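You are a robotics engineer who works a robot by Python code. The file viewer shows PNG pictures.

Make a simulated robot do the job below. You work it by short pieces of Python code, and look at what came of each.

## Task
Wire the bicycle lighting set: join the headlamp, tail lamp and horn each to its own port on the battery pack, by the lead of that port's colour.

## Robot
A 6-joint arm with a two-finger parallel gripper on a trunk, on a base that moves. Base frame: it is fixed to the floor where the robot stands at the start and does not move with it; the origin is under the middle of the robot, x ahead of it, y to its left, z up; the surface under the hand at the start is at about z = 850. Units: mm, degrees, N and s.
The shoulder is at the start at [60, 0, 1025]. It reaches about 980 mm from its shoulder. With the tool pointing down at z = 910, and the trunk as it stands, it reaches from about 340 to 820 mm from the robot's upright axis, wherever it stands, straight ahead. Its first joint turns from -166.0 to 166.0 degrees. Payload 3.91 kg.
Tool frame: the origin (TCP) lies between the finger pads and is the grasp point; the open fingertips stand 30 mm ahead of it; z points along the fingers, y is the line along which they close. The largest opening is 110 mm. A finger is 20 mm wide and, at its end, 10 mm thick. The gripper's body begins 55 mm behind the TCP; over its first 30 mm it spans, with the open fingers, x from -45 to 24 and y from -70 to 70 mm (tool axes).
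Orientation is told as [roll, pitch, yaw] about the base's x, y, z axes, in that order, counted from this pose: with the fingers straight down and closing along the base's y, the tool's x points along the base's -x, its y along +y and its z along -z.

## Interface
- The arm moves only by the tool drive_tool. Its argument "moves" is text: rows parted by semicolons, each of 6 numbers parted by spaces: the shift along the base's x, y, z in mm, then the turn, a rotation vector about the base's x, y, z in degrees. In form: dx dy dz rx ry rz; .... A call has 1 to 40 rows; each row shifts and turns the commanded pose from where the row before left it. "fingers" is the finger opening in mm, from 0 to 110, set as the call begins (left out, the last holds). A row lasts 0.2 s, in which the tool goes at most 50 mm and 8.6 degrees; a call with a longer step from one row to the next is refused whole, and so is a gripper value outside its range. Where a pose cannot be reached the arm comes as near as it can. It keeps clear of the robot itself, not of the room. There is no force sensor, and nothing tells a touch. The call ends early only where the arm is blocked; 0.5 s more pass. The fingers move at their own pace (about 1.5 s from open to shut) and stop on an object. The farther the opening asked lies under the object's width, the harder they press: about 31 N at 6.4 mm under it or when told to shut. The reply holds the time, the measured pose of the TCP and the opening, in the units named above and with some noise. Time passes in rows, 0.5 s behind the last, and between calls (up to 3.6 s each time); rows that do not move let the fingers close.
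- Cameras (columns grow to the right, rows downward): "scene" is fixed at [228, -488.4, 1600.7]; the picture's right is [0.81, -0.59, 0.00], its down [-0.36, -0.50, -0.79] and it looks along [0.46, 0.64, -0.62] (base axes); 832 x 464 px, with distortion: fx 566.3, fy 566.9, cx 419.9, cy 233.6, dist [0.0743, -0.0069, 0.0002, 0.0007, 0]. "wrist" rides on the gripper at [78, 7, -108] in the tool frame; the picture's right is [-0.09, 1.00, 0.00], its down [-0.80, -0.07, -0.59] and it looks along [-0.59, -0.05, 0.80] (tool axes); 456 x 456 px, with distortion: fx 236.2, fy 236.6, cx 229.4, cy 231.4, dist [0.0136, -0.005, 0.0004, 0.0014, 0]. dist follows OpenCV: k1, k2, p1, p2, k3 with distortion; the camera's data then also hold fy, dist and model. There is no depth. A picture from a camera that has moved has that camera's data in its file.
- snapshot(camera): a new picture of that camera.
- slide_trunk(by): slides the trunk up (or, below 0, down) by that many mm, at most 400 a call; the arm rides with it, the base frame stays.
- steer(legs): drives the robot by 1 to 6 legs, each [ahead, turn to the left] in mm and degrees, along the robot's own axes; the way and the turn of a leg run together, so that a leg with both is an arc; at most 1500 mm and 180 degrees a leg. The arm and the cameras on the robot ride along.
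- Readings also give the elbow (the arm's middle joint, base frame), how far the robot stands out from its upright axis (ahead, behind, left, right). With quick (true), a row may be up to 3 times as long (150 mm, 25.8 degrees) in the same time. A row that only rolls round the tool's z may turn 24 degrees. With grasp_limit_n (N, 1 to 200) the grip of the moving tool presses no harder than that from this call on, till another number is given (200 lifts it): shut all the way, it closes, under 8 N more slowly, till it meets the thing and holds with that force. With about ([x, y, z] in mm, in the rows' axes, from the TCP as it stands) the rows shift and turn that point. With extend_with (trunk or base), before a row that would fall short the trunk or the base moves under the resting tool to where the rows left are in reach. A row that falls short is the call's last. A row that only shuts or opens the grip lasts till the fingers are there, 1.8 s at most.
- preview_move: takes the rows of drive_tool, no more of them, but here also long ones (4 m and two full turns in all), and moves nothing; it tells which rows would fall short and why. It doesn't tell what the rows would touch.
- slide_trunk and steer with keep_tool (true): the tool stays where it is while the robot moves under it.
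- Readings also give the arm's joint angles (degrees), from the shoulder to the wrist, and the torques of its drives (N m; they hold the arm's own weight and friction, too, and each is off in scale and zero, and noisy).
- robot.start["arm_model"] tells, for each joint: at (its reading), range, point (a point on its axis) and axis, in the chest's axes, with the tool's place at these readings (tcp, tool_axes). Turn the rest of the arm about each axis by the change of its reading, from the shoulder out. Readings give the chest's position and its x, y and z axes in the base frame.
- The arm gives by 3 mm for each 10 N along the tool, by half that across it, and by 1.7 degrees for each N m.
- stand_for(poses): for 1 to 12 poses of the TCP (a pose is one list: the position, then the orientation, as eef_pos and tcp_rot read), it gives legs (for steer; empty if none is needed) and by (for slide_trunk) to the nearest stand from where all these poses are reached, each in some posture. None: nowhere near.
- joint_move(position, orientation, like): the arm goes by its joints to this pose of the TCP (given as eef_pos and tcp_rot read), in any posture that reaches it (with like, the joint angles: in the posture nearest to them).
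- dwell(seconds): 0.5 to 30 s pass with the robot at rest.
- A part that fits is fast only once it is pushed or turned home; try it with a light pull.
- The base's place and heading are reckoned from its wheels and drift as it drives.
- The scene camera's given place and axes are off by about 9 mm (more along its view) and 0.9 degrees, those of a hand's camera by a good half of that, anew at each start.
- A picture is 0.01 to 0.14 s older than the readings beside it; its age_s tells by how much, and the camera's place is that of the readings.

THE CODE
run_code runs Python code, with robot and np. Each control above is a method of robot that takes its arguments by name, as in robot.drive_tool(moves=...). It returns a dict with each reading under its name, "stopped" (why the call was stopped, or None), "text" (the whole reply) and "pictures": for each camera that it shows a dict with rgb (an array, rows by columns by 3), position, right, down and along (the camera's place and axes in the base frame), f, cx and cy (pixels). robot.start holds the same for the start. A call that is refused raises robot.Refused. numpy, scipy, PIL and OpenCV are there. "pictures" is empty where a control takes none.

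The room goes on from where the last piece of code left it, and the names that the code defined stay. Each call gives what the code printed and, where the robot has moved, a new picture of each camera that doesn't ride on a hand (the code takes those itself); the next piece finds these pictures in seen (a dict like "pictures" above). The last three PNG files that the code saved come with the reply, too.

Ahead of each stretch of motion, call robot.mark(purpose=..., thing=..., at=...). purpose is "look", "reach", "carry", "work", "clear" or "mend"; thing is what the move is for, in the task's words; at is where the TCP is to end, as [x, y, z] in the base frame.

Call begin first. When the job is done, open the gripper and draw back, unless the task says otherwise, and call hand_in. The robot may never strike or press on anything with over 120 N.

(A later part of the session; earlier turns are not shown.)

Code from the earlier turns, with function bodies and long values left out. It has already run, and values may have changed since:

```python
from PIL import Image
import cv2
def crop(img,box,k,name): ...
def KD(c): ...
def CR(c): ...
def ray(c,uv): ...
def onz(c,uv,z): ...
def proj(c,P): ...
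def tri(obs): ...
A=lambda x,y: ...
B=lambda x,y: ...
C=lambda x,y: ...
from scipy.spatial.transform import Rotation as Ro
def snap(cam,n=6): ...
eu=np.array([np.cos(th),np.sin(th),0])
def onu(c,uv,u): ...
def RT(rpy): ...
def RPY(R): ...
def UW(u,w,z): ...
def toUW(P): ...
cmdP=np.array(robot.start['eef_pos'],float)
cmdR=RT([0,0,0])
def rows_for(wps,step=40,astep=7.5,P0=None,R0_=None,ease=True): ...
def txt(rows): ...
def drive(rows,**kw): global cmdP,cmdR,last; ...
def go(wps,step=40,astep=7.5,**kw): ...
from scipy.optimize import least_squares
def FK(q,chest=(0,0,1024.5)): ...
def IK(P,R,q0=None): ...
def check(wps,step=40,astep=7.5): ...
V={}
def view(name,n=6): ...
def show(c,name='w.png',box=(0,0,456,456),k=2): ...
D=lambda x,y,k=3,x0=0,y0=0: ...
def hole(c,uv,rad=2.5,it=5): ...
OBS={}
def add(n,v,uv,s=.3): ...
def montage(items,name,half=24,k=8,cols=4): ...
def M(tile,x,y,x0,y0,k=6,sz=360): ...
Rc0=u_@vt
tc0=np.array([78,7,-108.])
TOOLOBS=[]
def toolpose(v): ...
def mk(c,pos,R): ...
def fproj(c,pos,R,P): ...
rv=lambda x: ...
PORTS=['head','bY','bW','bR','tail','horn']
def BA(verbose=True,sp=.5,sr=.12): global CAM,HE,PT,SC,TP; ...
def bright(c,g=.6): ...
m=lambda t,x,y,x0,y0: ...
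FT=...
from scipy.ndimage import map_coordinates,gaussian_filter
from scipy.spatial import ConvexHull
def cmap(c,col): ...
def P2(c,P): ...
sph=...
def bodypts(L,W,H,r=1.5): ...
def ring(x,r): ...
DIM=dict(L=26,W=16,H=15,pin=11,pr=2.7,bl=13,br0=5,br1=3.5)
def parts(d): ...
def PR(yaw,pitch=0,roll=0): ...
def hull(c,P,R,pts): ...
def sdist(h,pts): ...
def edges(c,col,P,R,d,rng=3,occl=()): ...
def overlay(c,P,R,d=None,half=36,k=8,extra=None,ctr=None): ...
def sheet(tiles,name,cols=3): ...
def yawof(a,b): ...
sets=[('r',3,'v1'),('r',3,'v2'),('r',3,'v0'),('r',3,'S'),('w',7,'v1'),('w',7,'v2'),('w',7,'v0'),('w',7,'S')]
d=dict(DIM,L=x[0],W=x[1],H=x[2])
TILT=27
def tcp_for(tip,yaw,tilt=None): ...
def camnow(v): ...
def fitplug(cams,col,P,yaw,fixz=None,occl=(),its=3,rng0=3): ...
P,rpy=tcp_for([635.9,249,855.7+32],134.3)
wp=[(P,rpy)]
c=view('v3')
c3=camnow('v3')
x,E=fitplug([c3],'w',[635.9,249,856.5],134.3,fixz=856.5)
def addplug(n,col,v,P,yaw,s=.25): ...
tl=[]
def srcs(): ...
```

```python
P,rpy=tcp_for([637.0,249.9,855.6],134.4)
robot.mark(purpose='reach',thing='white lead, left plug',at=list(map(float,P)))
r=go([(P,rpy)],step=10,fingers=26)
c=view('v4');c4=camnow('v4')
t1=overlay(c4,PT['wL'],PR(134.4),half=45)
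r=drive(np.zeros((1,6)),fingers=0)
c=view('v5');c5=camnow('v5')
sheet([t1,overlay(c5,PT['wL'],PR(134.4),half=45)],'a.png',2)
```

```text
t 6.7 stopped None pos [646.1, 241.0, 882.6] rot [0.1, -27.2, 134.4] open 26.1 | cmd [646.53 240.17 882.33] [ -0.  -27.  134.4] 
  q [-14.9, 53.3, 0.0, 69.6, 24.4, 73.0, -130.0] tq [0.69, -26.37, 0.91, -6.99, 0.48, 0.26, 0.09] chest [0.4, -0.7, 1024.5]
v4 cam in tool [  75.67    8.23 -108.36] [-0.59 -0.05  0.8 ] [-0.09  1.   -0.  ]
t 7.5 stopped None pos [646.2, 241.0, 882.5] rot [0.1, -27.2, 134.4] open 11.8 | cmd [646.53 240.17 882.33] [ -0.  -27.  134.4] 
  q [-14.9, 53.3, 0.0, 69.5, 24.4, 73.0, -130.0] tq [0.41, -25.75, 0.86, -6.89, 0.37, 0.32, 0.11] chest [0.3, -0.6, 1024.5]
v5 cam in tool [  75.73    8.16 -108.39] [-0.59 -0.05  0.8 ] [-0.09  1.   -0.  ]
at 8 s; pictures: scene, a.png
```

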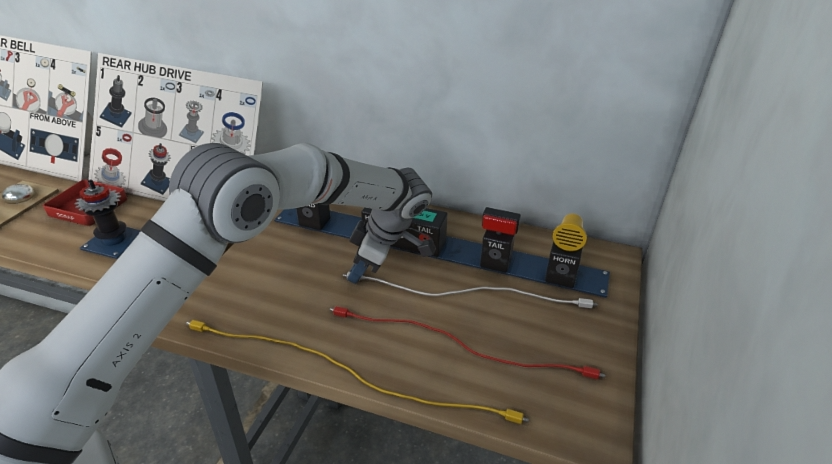

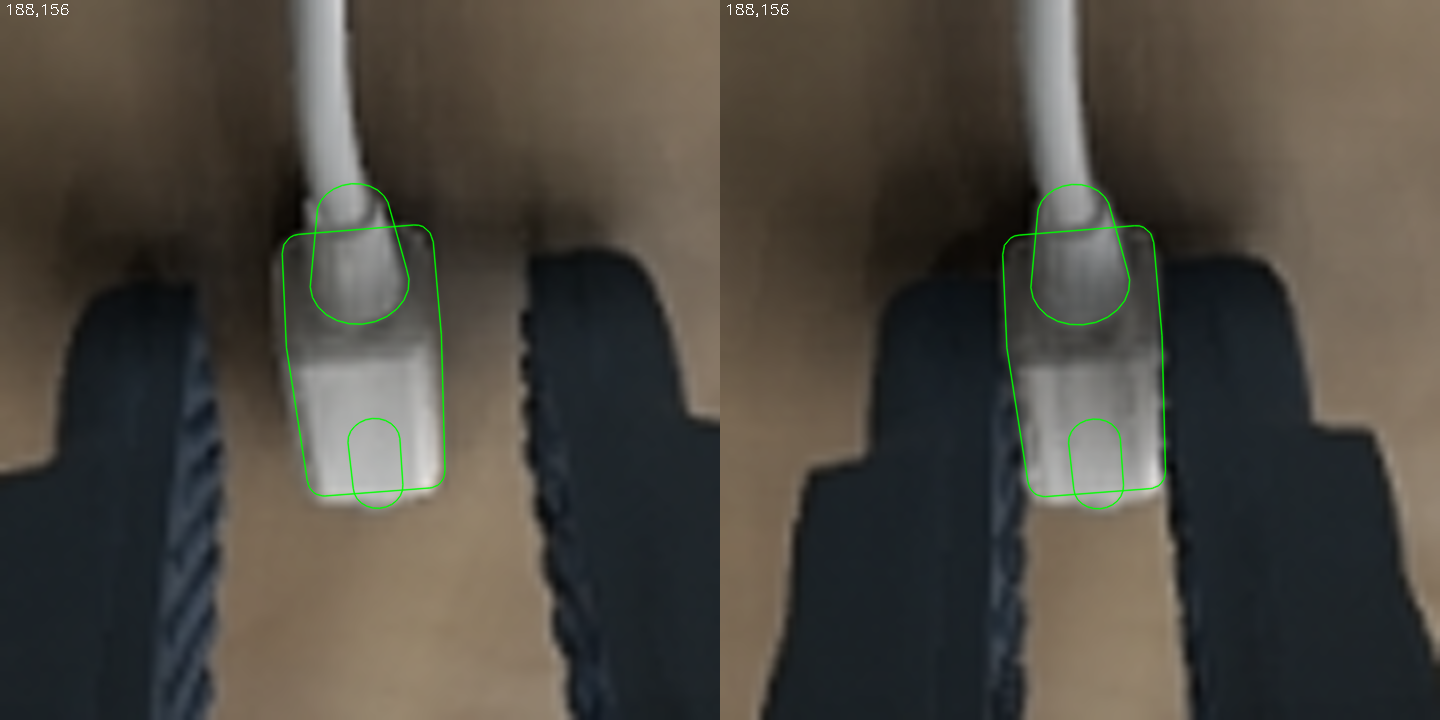

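```python
Sc=CAM['S']
for n,col,a,b in [('yL','y',B(110,227),B(80,219)),('yR','y',B(1062,499),B(1104,510)),('rL','r',B(541,185),B(511,179)),('rR','r',B(1293,368),B(1335,377)),('wR','w',B(1277,159),B(1310,163))]:
    p=onz(Sc,a,856);q=onz(Sc,b,856);x,E=fitplug([Sc],col,p,yawof(p,q),fixz=856);print(n,toUW(x[:3]),yawof(p,q))
def plen(pts): 
    P=np.array([onz(Sc,B(*p),852) for p in pts]);print(np.array([toUW(p)[:2] for p in P]).round().tolist());return np.linalg.norm(np.diff(P,axis=0),axis=1).sum()
print('white',plen([(580,79),(650,88),(740,118),(820,135),(900,125),(970,114),(1050,118),(1130,140),(1200,153),(1277,159)]))
print('red',plen([(541,185),(640,208),(750,213),(860,250),(940,308),(1020,333),(1100,347),(1200,348),(1293,368)]))
print('yellow',plen([(110,227),(210,255),(300,263),(400,282),(490,314),(570,360),(620,400),(680,425),(810,460),(950,472),(1062,499)]))
for n,uv in dict(c1=(148,334),c2=(642,248),c3=(634,462),c4=(497,445)).items(): print(n,toUW(onz(Sc,uv,850)))
print('horn bell',toUW(tri([(Sc,A(1238,390)),(CAM['v1'],D(22,855))])[0]))
for u in(775,785): print([onu(Sc,uv,u) for uv in (A(176,164),A(1238,390),A(958,340),A(1242,335))])
```

```text
plug [349.68 298.18 856.   121.11] rms 0.26 n 34
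yL [456.99  48.47 856.  ] 125.13183791417306
plug [ 668.85 -163.29  856.    -57.07] rms 0.33 n 42
yR [ 459.63 -512.61  856.  ] -52.951600033179425
plug [567.82 179.92 856.   125.5 ] rms 0.17 n 33
rL [ 570.16 -172.34  856.  ] 128.7134447528994
plug [ 828.6  -176.91  856.    -53.37] rms 0.18 n 38
rR [ 583.75 -614.1   856.  ] -51.21062331748078
plug [947.41 -65.72 856.   -45.92] rms 0.13 n 33
wR [ 744.59 -589.48  856.  ] -45.641861789899025
[[670.0, -152.0], [677.0, -198.0], [670.0, -263.0], [673.0, -316.0], [699.0, -361.0], [724.0, -401.0], [738.0, -450.0], [735.0, -502.0], [738.0, -545.0], [749.0, -590.0]]
white 457.3660888350554
[[574.0, -169.0], [576.0, -234.0], [594.0, -297.0], [588.0, -368.0], [562.0, -424.0], [560.0, -470.0], [565.0, -514.0], [583.0, -566.0], [587.0, -615.0]]
red 458.20431504267026
[[459.0, 53.0], [459.0, -14.0], [471.0, -66.0], [477.0, -127.0], [473.0, -186.0], [458.0, -242.0], [443.0, -278.0], [439.0, -314.0], [441.0, -386.0], [459.0, -456.0], [462.0, -513.0]]
yellow 575.3951644784715
c1 [417.4 119.1 850. ]
c2 [ 958.56 -683.69  850.  ]
c3 [ 449.3  -686.54  850.  ]
c4 [ 407.95 -499.75  850.  ]
horn bell [ 785.82 -536.75  967.12]
[array([775.  ,  -2.7 , 978.06]), array([ 775.  , -537.01,  973.96]), array([ 775.  , -409.59,  969.73]), array([ 775.  , -533.68, 1003.82])]
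[array([785.  ,   3.59, 970.8 ]), array([ 785.  , -536.97,  966.65]), array([ 785.  , -408.07,  962.37]), array([ 785.  , -533.6 ,  996.86])]
at 8 s; pictures: none, as the robot has not moved
```

```python
wp=[tcp_for(UW(655,-150,900),130),tcp_for(UW(565,-115,975),100),tcp_for(UW(545,-35,975),62)]
check(wp,30)
robot.mark(purpose='carry',thing='white lead to the headlamp',at=list(map(float,tcp_for(UW(762,0,899),34.4)[0])))
r=go(wp,step=30)
c=view('v6'); show(c,k=3,box=(0,0,456,300))
```

```text
rows 13 min q6 28.0 max step [ 3.68  6.09  0.    7.6   2.06  5.1  11.04] end [-27.23  10.42  -0.   123.    33.51  27.96 -62.07] err 0.0
t 10.7 stopped None pos [463.7, 266.9, 1001.4] rot [0.0, -27.1, 61.9] open 11.7 | cmd [ 463.07  267.   1001.73] [ -0. -27.  62.] 
  q [-27.2, 10.5, 0.0, 123.0, 33.5, 27.8, -62.0] tq [0.11, -13.11, 0.99, -6.84, 0.16, -0.27, 0.08] chest [0.3, -0.6, 1024.5]
v6 cam in tool [  76.64    8.81 -109.65] [-0.59 -0.05  0.8 ] [-0.09  1.    0.  ]
at 11 s; pictures: scene, w.png
```

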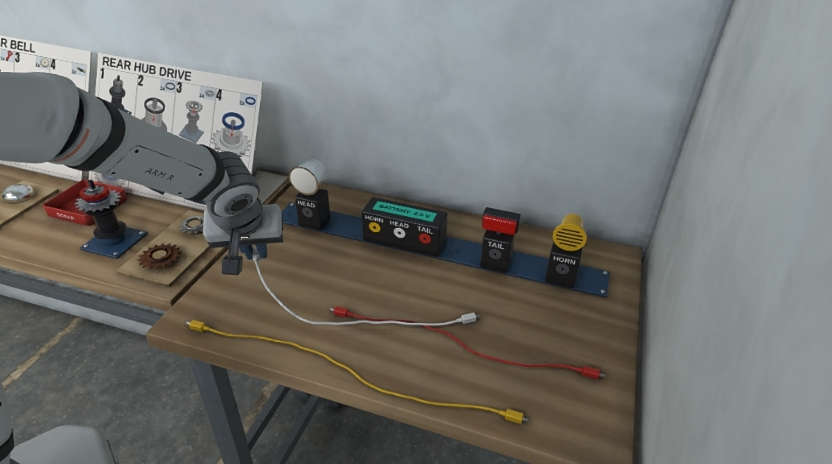

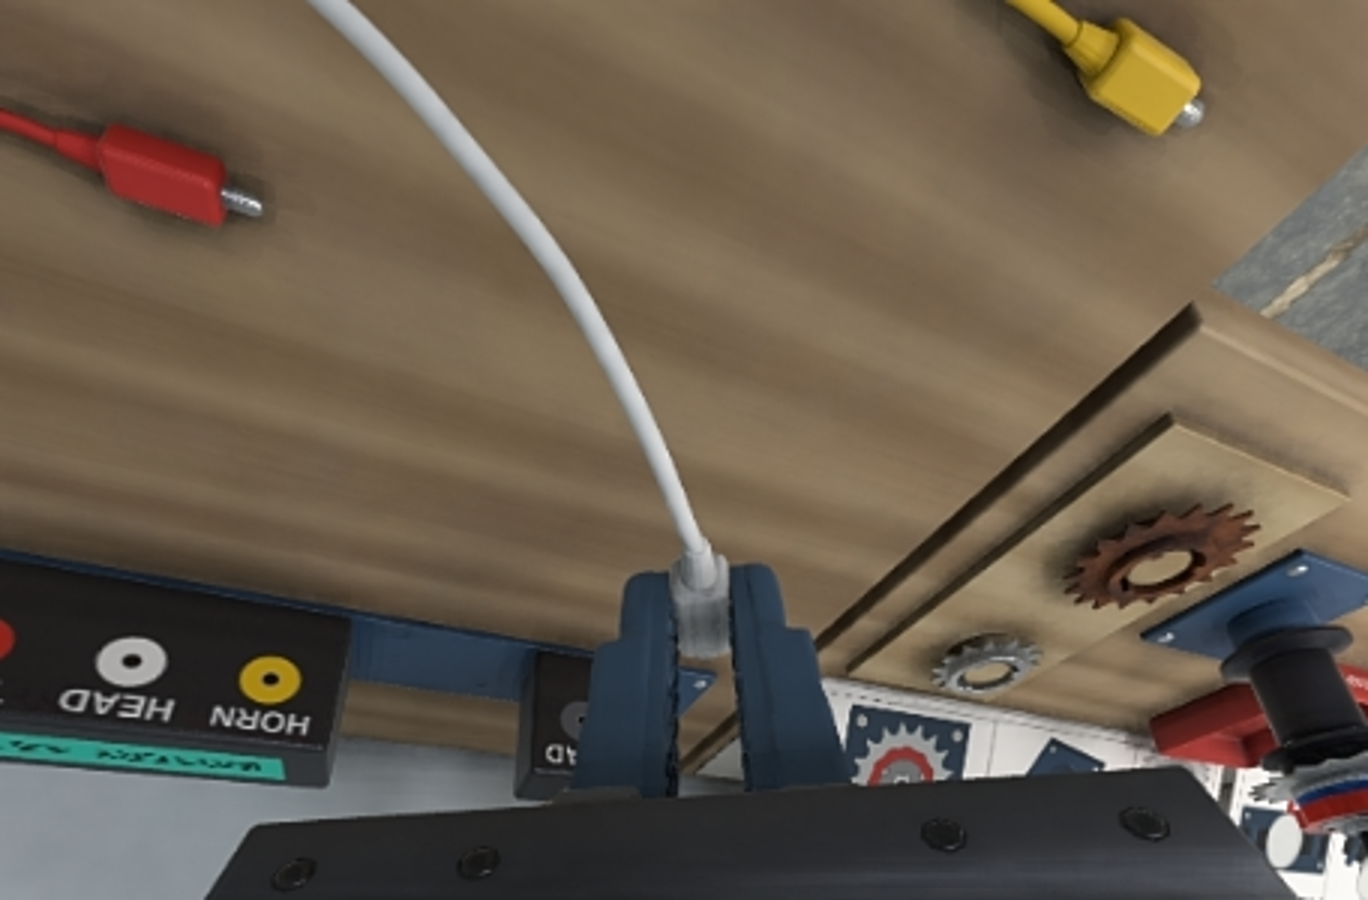

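```python
add('bY','v6',hole(V['v6'],D(270,679),4.5),.2);add('bW','v6',hole(V['v6'],D(132,661),5),.2)
tl=[addplug('rL','r','v6',PT['rL'],126.2,.4)]
c6=camnow('v6');p=onz(c6,D(1141,77),856);print(p)
tl+=[addplug('yL','y','v6',p,124,.5),addplug('yL','y','v0',PT['yL'],124,.3),addplug('yL','y','S',PT['yL'],124,.3)]
sheet(tl,'a.png',4)
BA(False);print({n:toUW(PT[n]) for n in PT})
YB=34.35
wp=[tcp_for(UW(655,-6,950),42),tcp_for(PT['head']-eu*40,YB)]
check(wp,30)
```

```text
plug [567.19 181.11 856.3  126.46] rms 0.19 n 100
[348.41 298.67 856.  ]
plug [348.98 298.58 856.3  123.28] rms 0.45 n 87
plug [348.64 298.02 856.3  123.74] rms 0.36 n 48
plug [349.76 297.7  856.3  122.01] rms 0.27 n 35
cost 18.5 n 81 HE [ 3.43 -4.49 -5.96 -0.53 -0.09 -0.46] +- [0.45 0.49 0.51 0.11 0.12 0.15] 
scene [10.67 -3.26  1.25  0.06 -0.89 -0.48]
{'head': array([775.81,   0.5 , 898.52]), 'bY': array([ 775.77, -154.02,  898.63]), 'bW': array([ 775.86, -208.72,  898.61]), 'bR': array([ 775.94, -263.57,  898.61]), 'tail': array([ 776.12, -407.91,  898.58]), 'horn': array([ 776.28, -537.29,  898.49]), 'wL': array([ 666.87, -153.5 ,  855.46]), 'rL': array([ 570.43, -171.6 ,  855.65]), 'wLt': array([ 663.1 , -133.51,  855.74]), 'rLt': array([ 570.2 , -151.68,  856.26]), 'yL': array([456.39,  49.12, 856.12]), 'sc1': array([786.43,  80.63, 857.23]), 'sc2': array([848.13,  83.23, 853.46])}
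rows 8 min q6 22.0 max step [ 2.83  4.49  0.    4.66  7.55  2.47 14.38] end [-37.81  37.63   0.    92.69  -4.06  22.78   6.82] err 0.0
at 11 s; pictures: a.png
```

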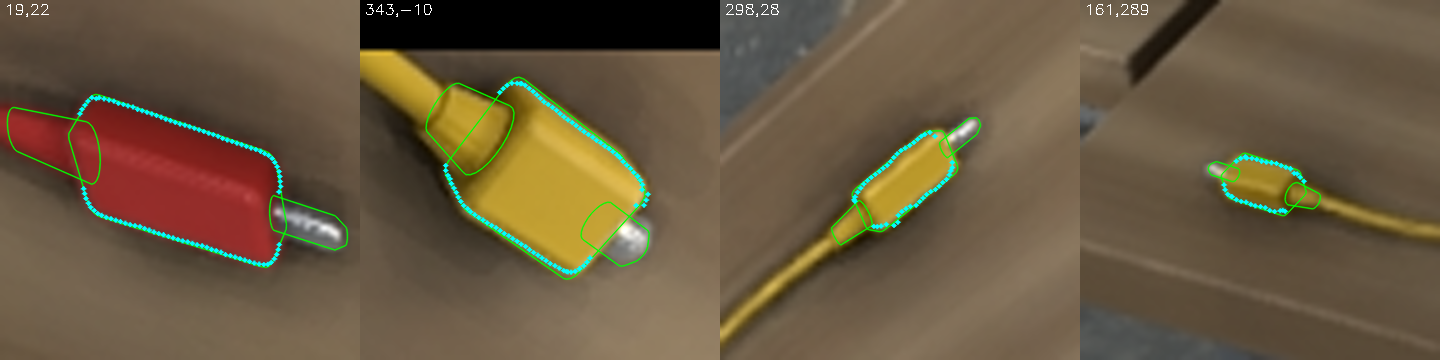

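```python
r=go(wp,step=30)
c=view('v7');c7=camnow('v7');show(c,k=3,box=(0,0,456,300))
def held(v,off=(0,0,0),pitch=0):
    P,R=toolpose(v); Rp=R@RT([0,-TILT,0]).T@PR(0,pitch); return P+30*R[:,2]+Rp@np.array(off),Rp
Pp,Rp=held('v7')
sheet([overlay(c7,Pp,Rp,extra=[P2(c7,PT['head'])],half=45,k=10)],'a.png',1)
```

```text
t 12.9 stopped None pos [596.7, 409.4, 924.7] rot [0.0, -26.9, 34.3] open 11.7 | cmd [595.6  408.43 925.25] [  0.   -27.    34.35] 
  q [-37.8, 37.7, 0.0, 92.4, -4.1, 23.1, 6.9] tq [0.38, -22.43, 0.99, -7.19, 0.04, -0.57, 0.05] chest [0.2, -0.6, 1024.6]
v7 cam in tool [  78.07    8.65 -110.25] [-0.59 -0.05  0.8 ] [-0.09  1.    0.  ]
at 13 s; pictures: scene, w.png, a.png
```

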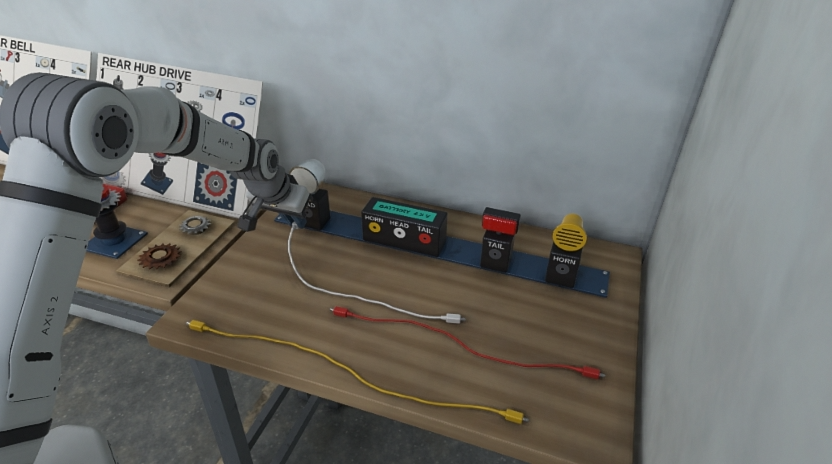

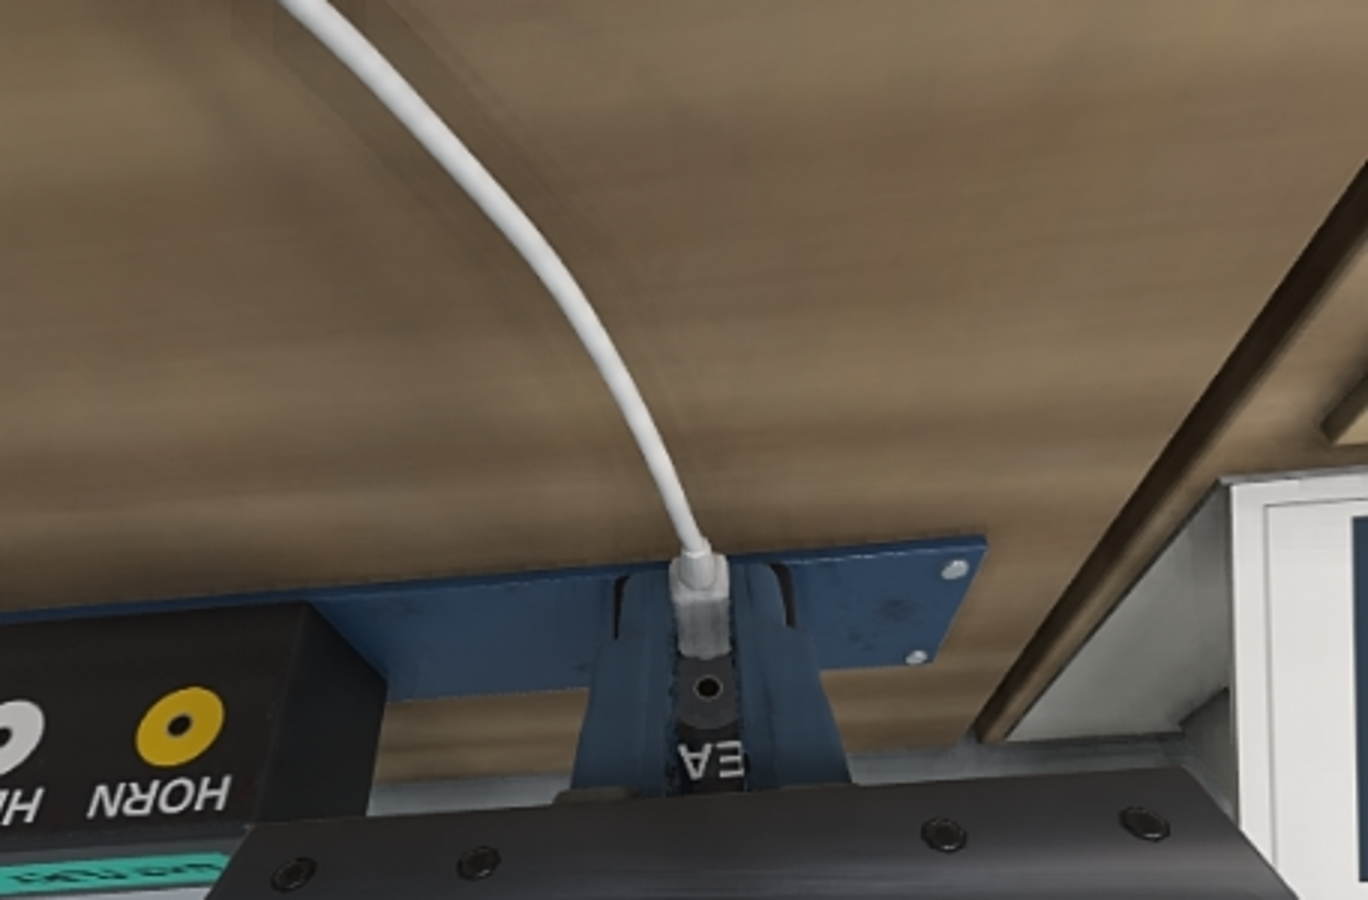

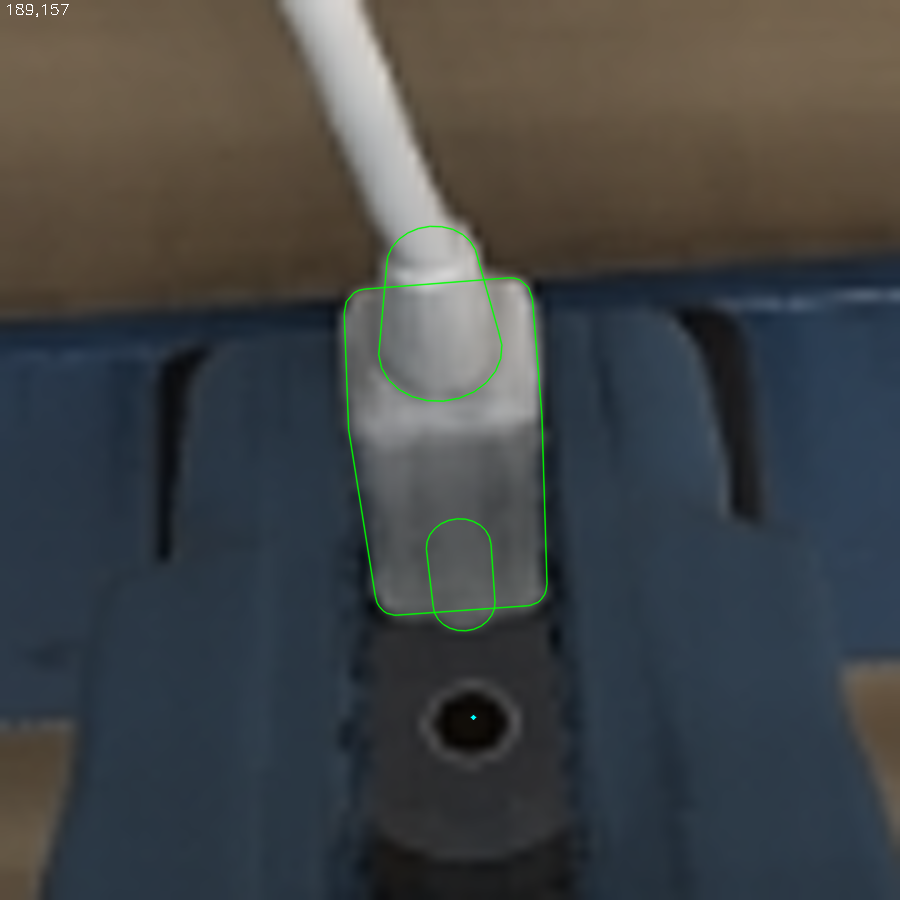

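```python
add('head','v7',hole(V['v7'],D(707,688),4.6),.15);add('bY','v7',hole(V['v7'],D(180,725),5.5),.3)
add('sc1','v7',D(954,569),.7);add('sc2','v7',D(917,657),.7)
BA(False);print({n:toUW(PT[n]) for n in PORTS}); print(OBS['head']['v7'])
def truetool(v):
    Rt=CR(CAM[v])@HE[1].T;return CAM[v]['position']-Rt@HE[0],Rt
def heldT(v,off=(0,0,0),pitch=0):
    P,R=truetool(v); Rp=R@RT([0,-TILT,0]).T@PR(0,pitch); return P+30*R[:,2]+Rp@np.array(off),Rp
def rel(v,port,off=(0,0,0),pitch=0):
    Pp,Rp=heldT(v,off,pitch); d=PT[port]-Pp; print('port from plug centre (u,w,z)',toUW(d),'plug rpy',Ro.from_matrix(Rp).as_euler('xyz',degrees=True),'true-cmd',toUW(truetool(v)[0]-V[v]['cmd'][0])); return toUW(d)
rel('v7','head')
print('board yaw',yawof(PT['horn'],PT['head'])-90)
srcs()
```

```text
cost 20.2 n 89 HE [ 3.69 -4.29 -6.28 -0.48 -0.11 -0.39] +- [0.41 0.42 0.48 0.1  0.11 0.14] 
scene [ 8.83 -3.7   2.05  0.05 -0.92 -0.57]
{'head': array([776.29,   0.19, 898.6 ]), 'bY': array([ 776.25, -154.29,  898.61]), 'bW': array([ 776.21, -209.13,  898.62]), 'bR': array([ 776.21, -264.07,  898.64]), 'tail': array([ 776.24, -408.63,  898.61]), 'horn': array([ 776.25, -538.22,  898.53])}
(array([235.61, 228.81]), 0.15)
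port from plug centre (u,w,z) [40.25 -0.42  0.38] plug rpy [ 0.01  0.13 34.35] true-cmd [ 0.29  0.11 -0.27]
board yaw 34.39621395370828
v0 cmd [-0.12 -0.49  0.14] [-0.08  0.   -0.01] rd [-0.12 -0.49  0.14] [-0.08  0.   -0.01] cam [-2.42  0.11  1.24] [-0.08  0.   -0.01]
v1 cmd [ 0.33 -0.24 -0.11] [ 0.2  -0.01  0.16] rd [ 0.35 -0.33  0.09] [0.01 0.1  0.02] cam [-1.65  1.32  1.84] [-0.01 -0.   -0.08]
v2 cmd [0.11 0.56 0.39] [0.09 0.13 0.04] rd [-0.97  1.13 -0.11] [-0.02 -0.04  0.15] cam [-1.62  1.73  1.26] [0.04 0.05 0.04]
v3 cmd [-0.31  0.08  0.14] [ 0.15 -0.16 -0.09] rd [ 0.08 -0.47 -0.69] [0.23 0.04 0.06] cam [-2.1   2.32  0.62] [-0.   -0.04  0.03]
v6 cmd [-0.34  0.08  0.18] [-0.    0.07  0.08] rd [ 0.3  -0.02 -0.15] [ 0.09  0.02 -0.02] cam [-1.08  1.15  1.8 ] [ 0.    0.01 -0.02]
v7 cmd [-0.18 -0.25  0.27] [ 0.07 -0.11 -0.  ] rd [ 0.92  0.71 -0.28] [ 0.01 -0.03 -0.05] cam [-1.02  1.62  1.66] [ 0.02 -0.01  0.03]
at 13 s; pictures: none, as the robot has not moved
```

```python
def force(r,r0):
    q=np.array(r['joint angles']);P,R=FK(q);tip=P+30*R[:,2];J=[]
    for i in range(7):
        dq=q.copy();dq[i]+=.1;p,rr=FK(dq);J.append((p+30*rr[:,2]-tip)/np.radians(.1)/1000)
    J=np.array(J);dt=np.array(r['joint torques'])-r0['joint torques'];w=np.array([1,.7,0,1.5,3,3,3])
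    F=np.linalg.lstsq(J*w[:,None],dt*w,rcond=None)[0];return toUW(F)
def shift(du,dw=0,dz=0): return np.r_[UW(du,dw,dz),0,0,0]
def report(name,port,r0,**kw):
    c=view(name);cc=camnow(name);Pp,Rp=held(name)
    print('reading-cmd',toUW(np.array(last['eef_pos'])-cmdP),'force',force(last,r0),'cam-cmd',toUW(c['position']-CR(c)@Rc0.T@tc0-cmdP),'rot',Ro.from_matrix(CR(c)@Rc0.T@cmdR.T).as_rotvec(degrees=True))
    return overlay(cc,Pp,Rp,extra=[P2(cc,PT[port])],half=45,k=8)
robot.mark(purpose='work',thing='push white plug into the headlamp port',at=list(map(float,cmdP+eu*30)))
r0=last
r=drive(np.array([shift(7,-.4,.2),shift(7),shift(4),shift(3),shift(2)]))
t=report('v8','head',r0)
s=snap('scene');crop(s['rgb'],(265,165,355,255),8,'b.png')
sheet([t,np.array(Image.open('b.png'))],'a.png',2)
```

```text
t 14.1 stopped None pos [613.2, 420.4, 925.5] rot [0.0, -26.7, 34.4] open 11.7 | cmd [614.8  421.1  925.45] [  0.   -27.    34.35] 
  q [-37.7, 40.4, 0.0, 87.3, -3.5, 25.8, 6.1] tq [0.66, -22.79, 0.8, -8.97, 0.02, -1.13, 0.07] chest [-0.1, -0.8, 1024.6]
v8 cam in tool [  77.49    9.43 -109.38] [-0.59 -0.05  0.8 ] [-0.09  1.    0.  ]
reading-cmd [-1.72  0.33  0.05] force [ 3.01 -0.22  0.63] cam-cmd [-1.99  2.73  1.31] rot [-0.19  0.35  0.01]
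at 14 s; pictures: scene, b.png, a.png
```

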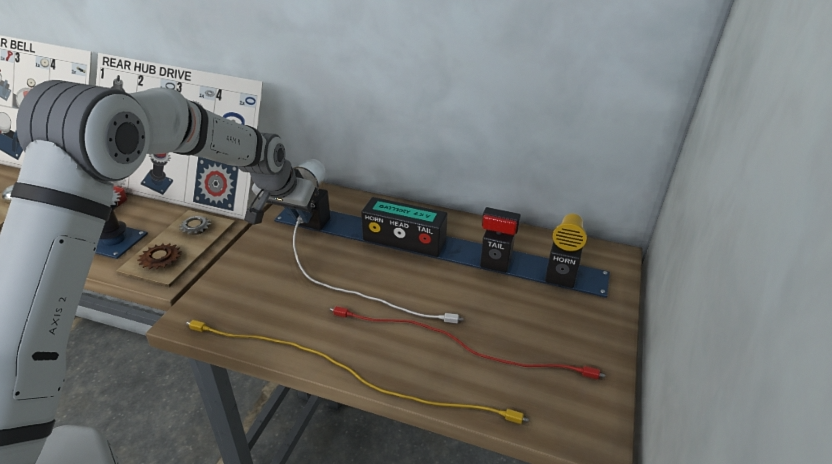

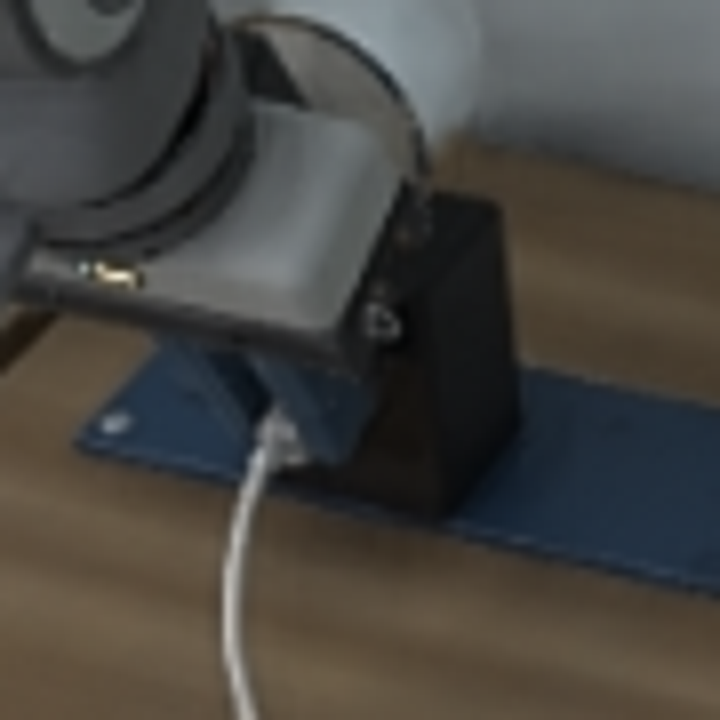

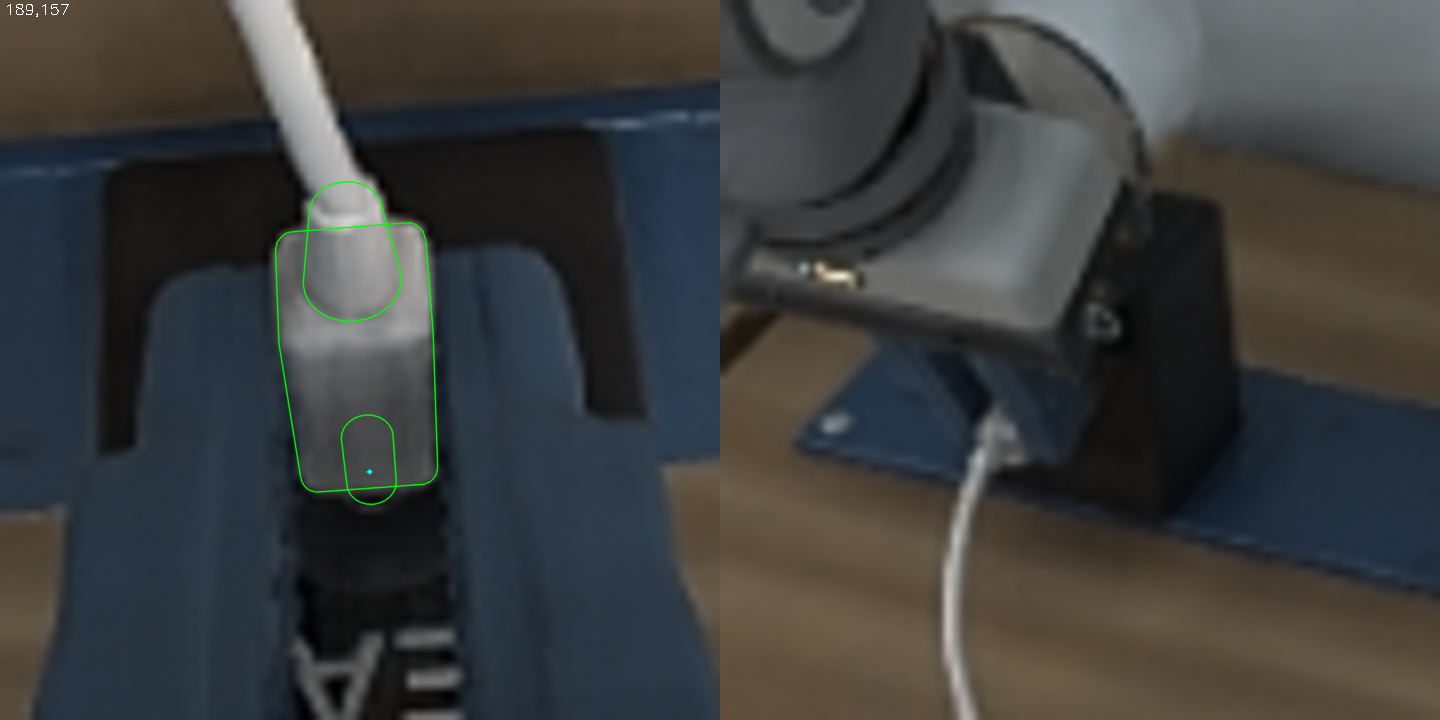

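```python
r=drive(np.array([shift(2),shift(2)]))
t=report('v9','head',r0)
print(toUW(PT['head']-held('v9')[0]))
show(V['v9'],k=3,box=(0,0,456,300))
```

```text
t 14.6 stopped None pos [614.3, 421.6, 926.1] rot [0.0, -26.4, 34.4] open 11.7 | cmd [618.1  423.36 925.45] [  0.   -27.    34.35] 
  q [-37.6, 40.7, 0.0, 86.6, -3.1, 26.4, 5.7] tq [1.34, -23.35, 0.95, -10.38, -0.27, -1.96, 0.16] chest [-0.4, -0.9, 1024.5]
v9 cam in tool [  77.45    7.81 -108.89] [-0.59 -0.05  0.8 ] [-0.09  1.   -0.  ]
reading-cmd [-4.13  0.7   0.65] force [ 6.93 -1.26  0.52] cam-cmd [-4.09  1.91  1.54] rot [-0.28  0.62  0.18]
[15.86 -0.36 -0.28]
at 15 s; pictures: scene, w.png
```

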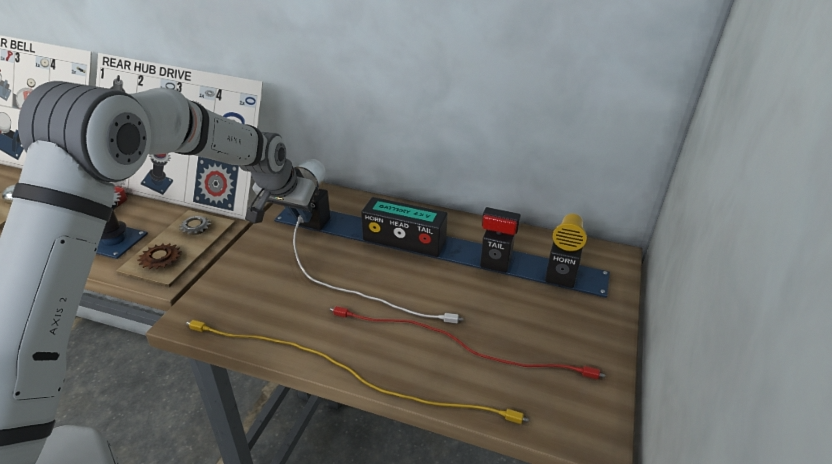

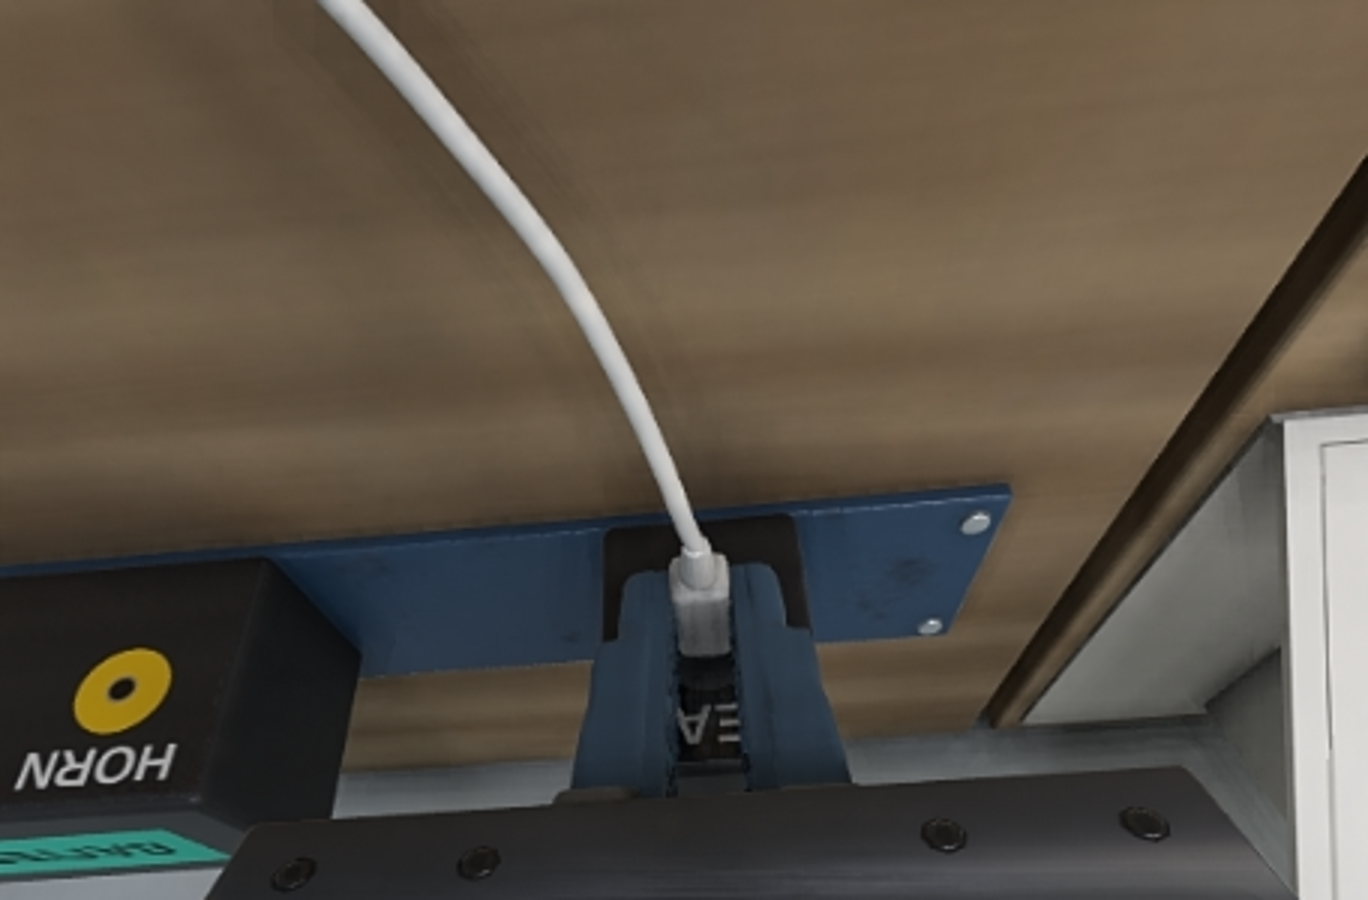

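```python
def gap(v,port):
    c=V[v];Rg=CR(c)@Rc0.T;Pc=c['position']-Rg@tc0-np.array([-1.5,1.6,1.4]);Pr=np.array(c['rd']['eef_pos'])
    print(v,'port-tip by cam',toUW(PT[port]-(Pc+30*Rg[:,2])),'by reading',toUW(PT[port]-(Pr+30*Rg[:,2])))
r=drive(np.array([shift(2),shift(2),shift(2)]))
t=report('v10','head',r0)
for v in('v7','v8','v9','v10'):gap(v,'head')
sheet([t],'a.png',1)
```

```text
t 15.5 stopped None pos [619.2, 424.4, 926.6] rot [0.1, -26.5, 34.2] open 11.7 | cmd [623.05 426.75 925.45] [  0.   -27.    34.35] 
  q [-37.6, 41.4, 0.0, 85.2, -3.1, 27.1, 5.6] tq [1.67, -22.24, 1.04, -10.84, -0.18, -2.38, 0.06] chest [-1.4, -0.5, 1026.3]
v10 cam in tool [  78.33    7.85 -109.77] [-0.59 -0.05  0.81] [-0.09  1.    0.  ]
reading-cmd [-4.51  0.24  1.15] force [10.03 -1.34 -1.43] cam-cmd [-5.78  1.36  2.21] rot [-0.3   0.63  0.01]
v7 port-tip by cam [39.83 -0.18  0.11] by reading [39.08 -0.5   0.66]
v8 port-tip by cam [19.32 -0.5   0.07] by reading [19.38 -0.27 -0.07]
v9 port-tip by cam [17.55  0.25 -0.1 ] by reading [17.92 -0.71 -0.61]
v10 port-tip by cam [13.25  0.85 -0.76] by reading [12.31 -0.21 -1.11]
at 16 s; pictures: scene, a.png
```

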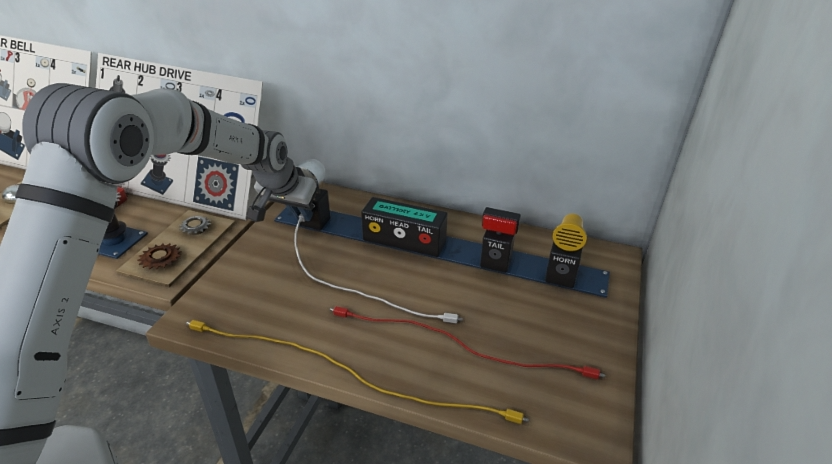

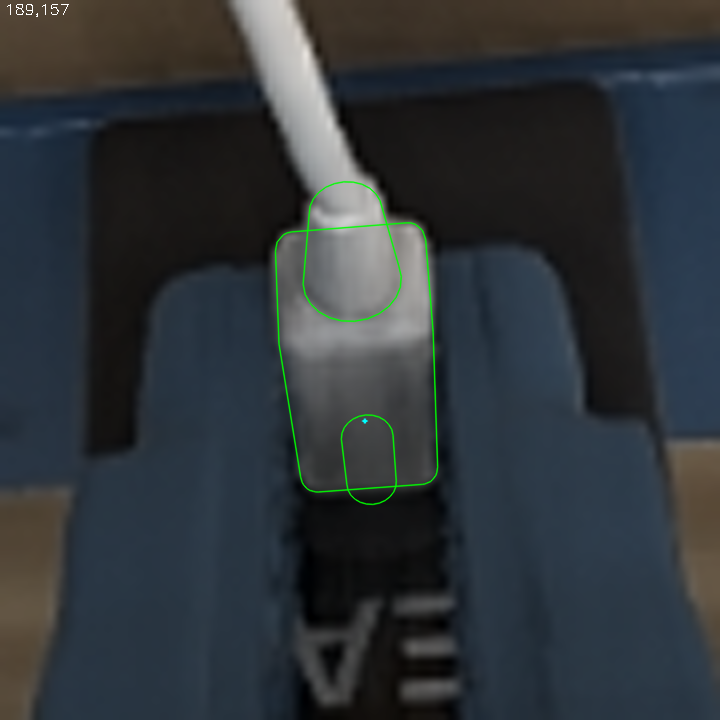

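```python
r=drive(np.array([shift(2),shift(1.5)]))
t=report('v11','head',r0)
gap('v11','head')
def track(va,vb,uv,h=7):
    a=V[va]['img'].mean(2).astype(np.float32);b=V[vb]['img'].mean(2).astype(np.float32)
    T=cv2.getRectSubPix(a,(2*h+1,2*h+1),tuple(map(float,uv)));S=cv2.getRectSubPix(b,(2*h+41,2*h+41),tuple(map(float,uv)))
    T=cv2.resize(T,None,fx=8,fy=8,interpolation=cv2.INTER_CUBIC);S=cv2.resize(S,None,fx=8,fy=8,interpolation=cv2.INTER_CUBIC)
    _,mx,_,loc=cv2.minMaxLoc(cv2.matchTemplate(S,T,cv2.TM_CCOEFF_NORMED));return np.array(loc)/8-20,round(mx,2)
for a,b in[('v8','v9'),('v9','v10'),('v10','v11')]: print(a,b,track(a,b,(236,240),6),track(a,b,(325,173)))
sheet([t],'a.png',1)
```

```text
t 16.1 stopped None pos [619.4, 424.5, 926.8] rot [0.0, -26.0, 34.3] open 11.7 | cmd [625.94 428.72 925.45] [  0.   -27.    34.35] 
  q [-37.6, 41.7, 0.0, 84.7, -3.0, 27.8, 5.6] tq [1.38, -23.39, 0.96, -13.54, -0.36, -3.83, 0.12] chest [-1.1, -1.1, 1024.5]
v11 cam in tool [  77.99    8.22 -109.24] [-0.59 -0.05  0.8 ] [-0.09  1.   -0.  ]
reading-cmd [-7.78  0.21  1.35] force [16.55 -0.92 -1.11] cam-cmd [-8.31  1.73  2.46] rot [-0.48  0.89  0.04]
v11 port-tip by cam [12.43  0.47 -0.94] by reading [12.24 -0.18 -1.23]
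v8 v9 (array([ 0.  , -1.12]), 0.98) (array([ 0.38, -1.12]), 0.97)
v9 v10 (array([-0.38, -3.  ]), 0.97) (array([ 1.75, -4.12]), 0.98)
v10 v11 (array([ 0.  , -0.12]), 0.99) (array([0.  , 0.25]), 0.99)
at 16 s; pictures: scene, a.png
```

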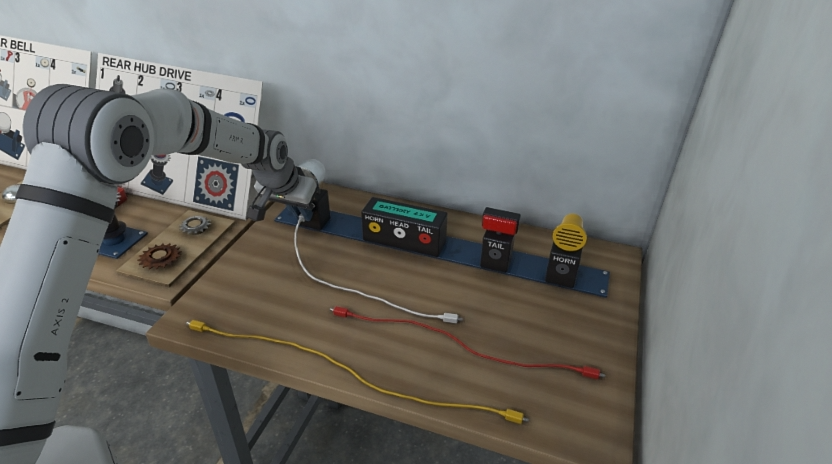

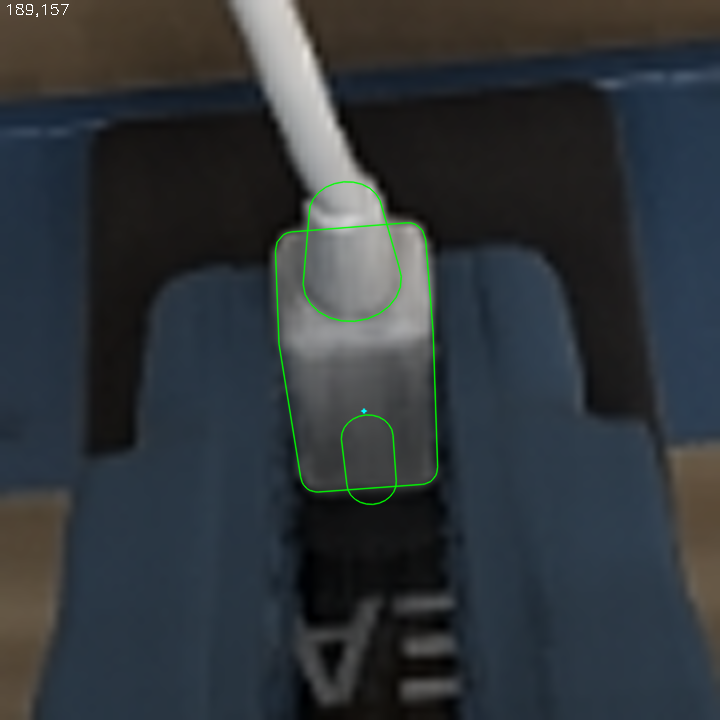

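```python
r=drive(np.array([shift(-4),shift(-4),shift(-2.5)]))
t=report('v12','head',r0)
gap('v12','head');print(track('v11','v12',(236,238),6))
s=snap('scene');S1=mk(s,*SC)
p=onz(S1,(453,318.5),856);q=onz(S1,(465,320),856);x,E=fitplug([S1],'w',p,yawof(p,q),fixz=855.7);print(toUW(x[:3]));WR=x
sheet([t,overlay(S1,x[:3],PR(x[3]),half=45,extra=E[0])],'a.png',2)
```

```text
t 17.0 stopped None pos [618.9, 424.0, 926.1] rot [0.1, -27.3, 34.4] open 11.7 | cmd [617.28 422.79 925.45] [  0.   -27.    34.35] 
  q [-37.6, 40.8, 0.0, 86.6, -3.1, 25.2, 5.6] tq [2.01, -23.2, 0.98, -5.61, -0.08, 0.63, 0.09] chest [0.8, 0.6, 1025.4]
v12 cam in tool [  78.59    8.52 -108.52] [-0.59 -0.05  0.8 ] [-0.09  1.   -0.  ]
reading-cmd [2.02 0.08 0.65] force [-6.59 -2.47  2.45] cam-cmd [1.23 1.66 0.78] rot [ 0.34 -0.1   0.05]
v12 port-tip by cam [12.79  0.48  0.44] by reading [12.33 -0.11 -0.83]
(array([0.12, 0.38]), 0.97)
plug [720.1   50.51 855.7  -46.38] rms 0.12 n 32
[ 622.7  -365.15  855.7 ]
at 17 s; pictures: scene, a.png
```

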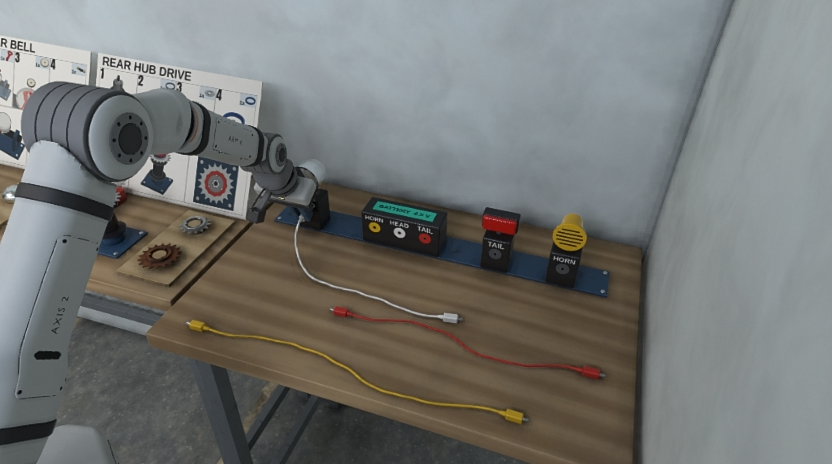

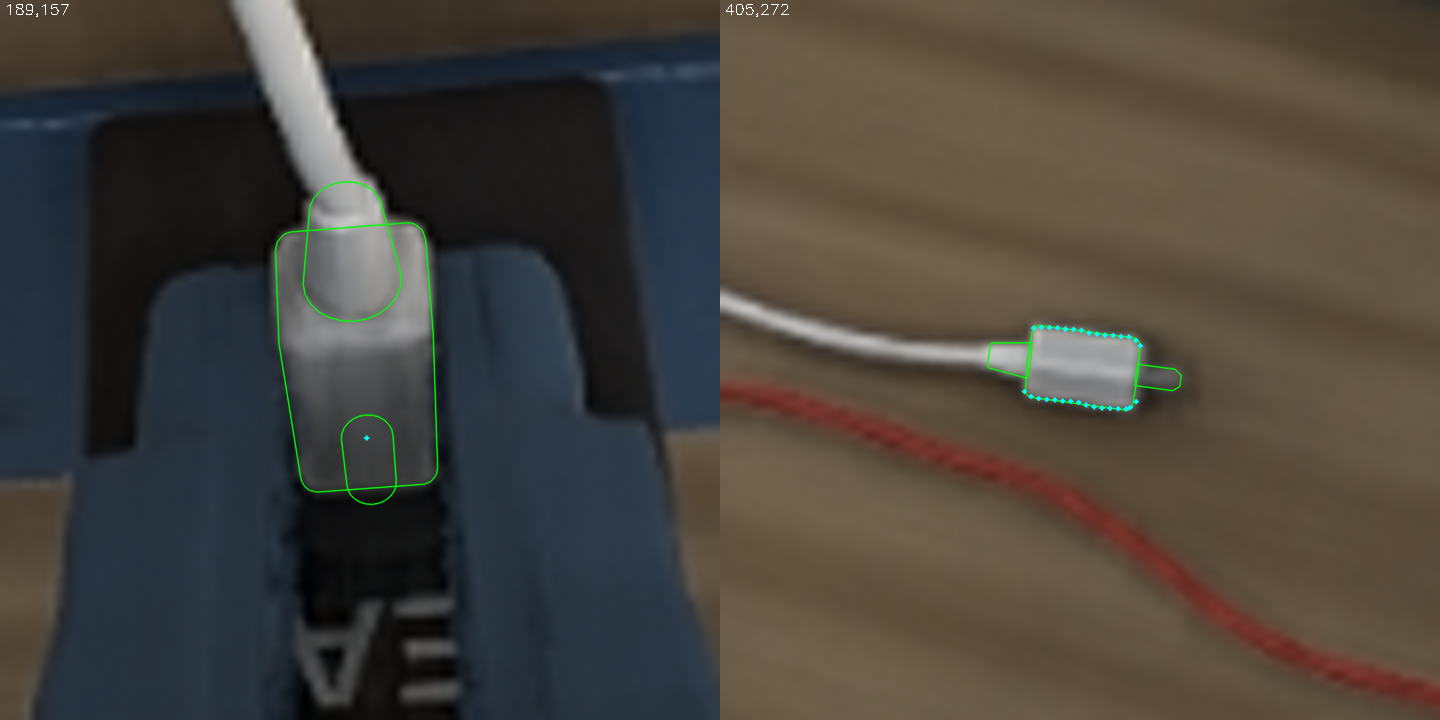

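```python
def tipnow(): return cmdP+30*cmdR[:,2]
Rw=PR(WR[3])
print([np.round(Rw.T@(onz(S1,(405+(x-720)/8,272+y/8),852)-WR[:3])) for x,y in[(960,458),(1040,490),(1100,528),(1170,580)]])
robot.mark(purpose='clear',thing='white plug in the headlamp',at=list(map(float,cmdP+UW(-22,0,42))))
r=drive(np.zeros((1,6)),fingers=28)
T=tipnow()
wp=[tcp_for(T+UW(-22,0,42),YB),tcp_for(UW(665,-150,965),0),tcp_for(WR[:3]+[0,0,32],WR[3])]
check(wp,40)
rows=rows_for(wp,40);print(rows[:4])
```

```text
[array([-23., -30.,  -4.]), array([ -4., -36.,  -4.]), array([ 11., -45.,  -4.]), array([ 27., -57.,  -4.])]
t 18.0 stopped None pos [616.7, 422.7, 924.9] rot [0.0, -27.0, 34.5] open 27.9 | cmd [617.28 422.79 925.45] [  0.   -27.    34.35] 
  q [-37.6, 40.7, 0.0, 86.8, -3.3, 25.6, 5.8] tq [0.02, -22.49, 0.9, -7.09, -0.09, -0.52, 0.13] chest [0.3, 0.2, 1025.4]
rows 15 min q6 25.6 max step [ 2.3   3.6   0.    3.53  5.59  1.81 10.44] end [-12.29  40.86   0.    88.51 -35.73  41.61  83.93] err 0.0
[[ -9.61  -3.62  20.46   0.     0.     0.  ]
 [ -8.52 -10.99  23.    -0.    -0.    -0.06]
 [  1.33 -20.23   8.02   0.    -0.    -2.81]
 [  3.02 -29.04   6.26  -0.    -0.    -6.03]]
at 18 s; pictures: scene
```

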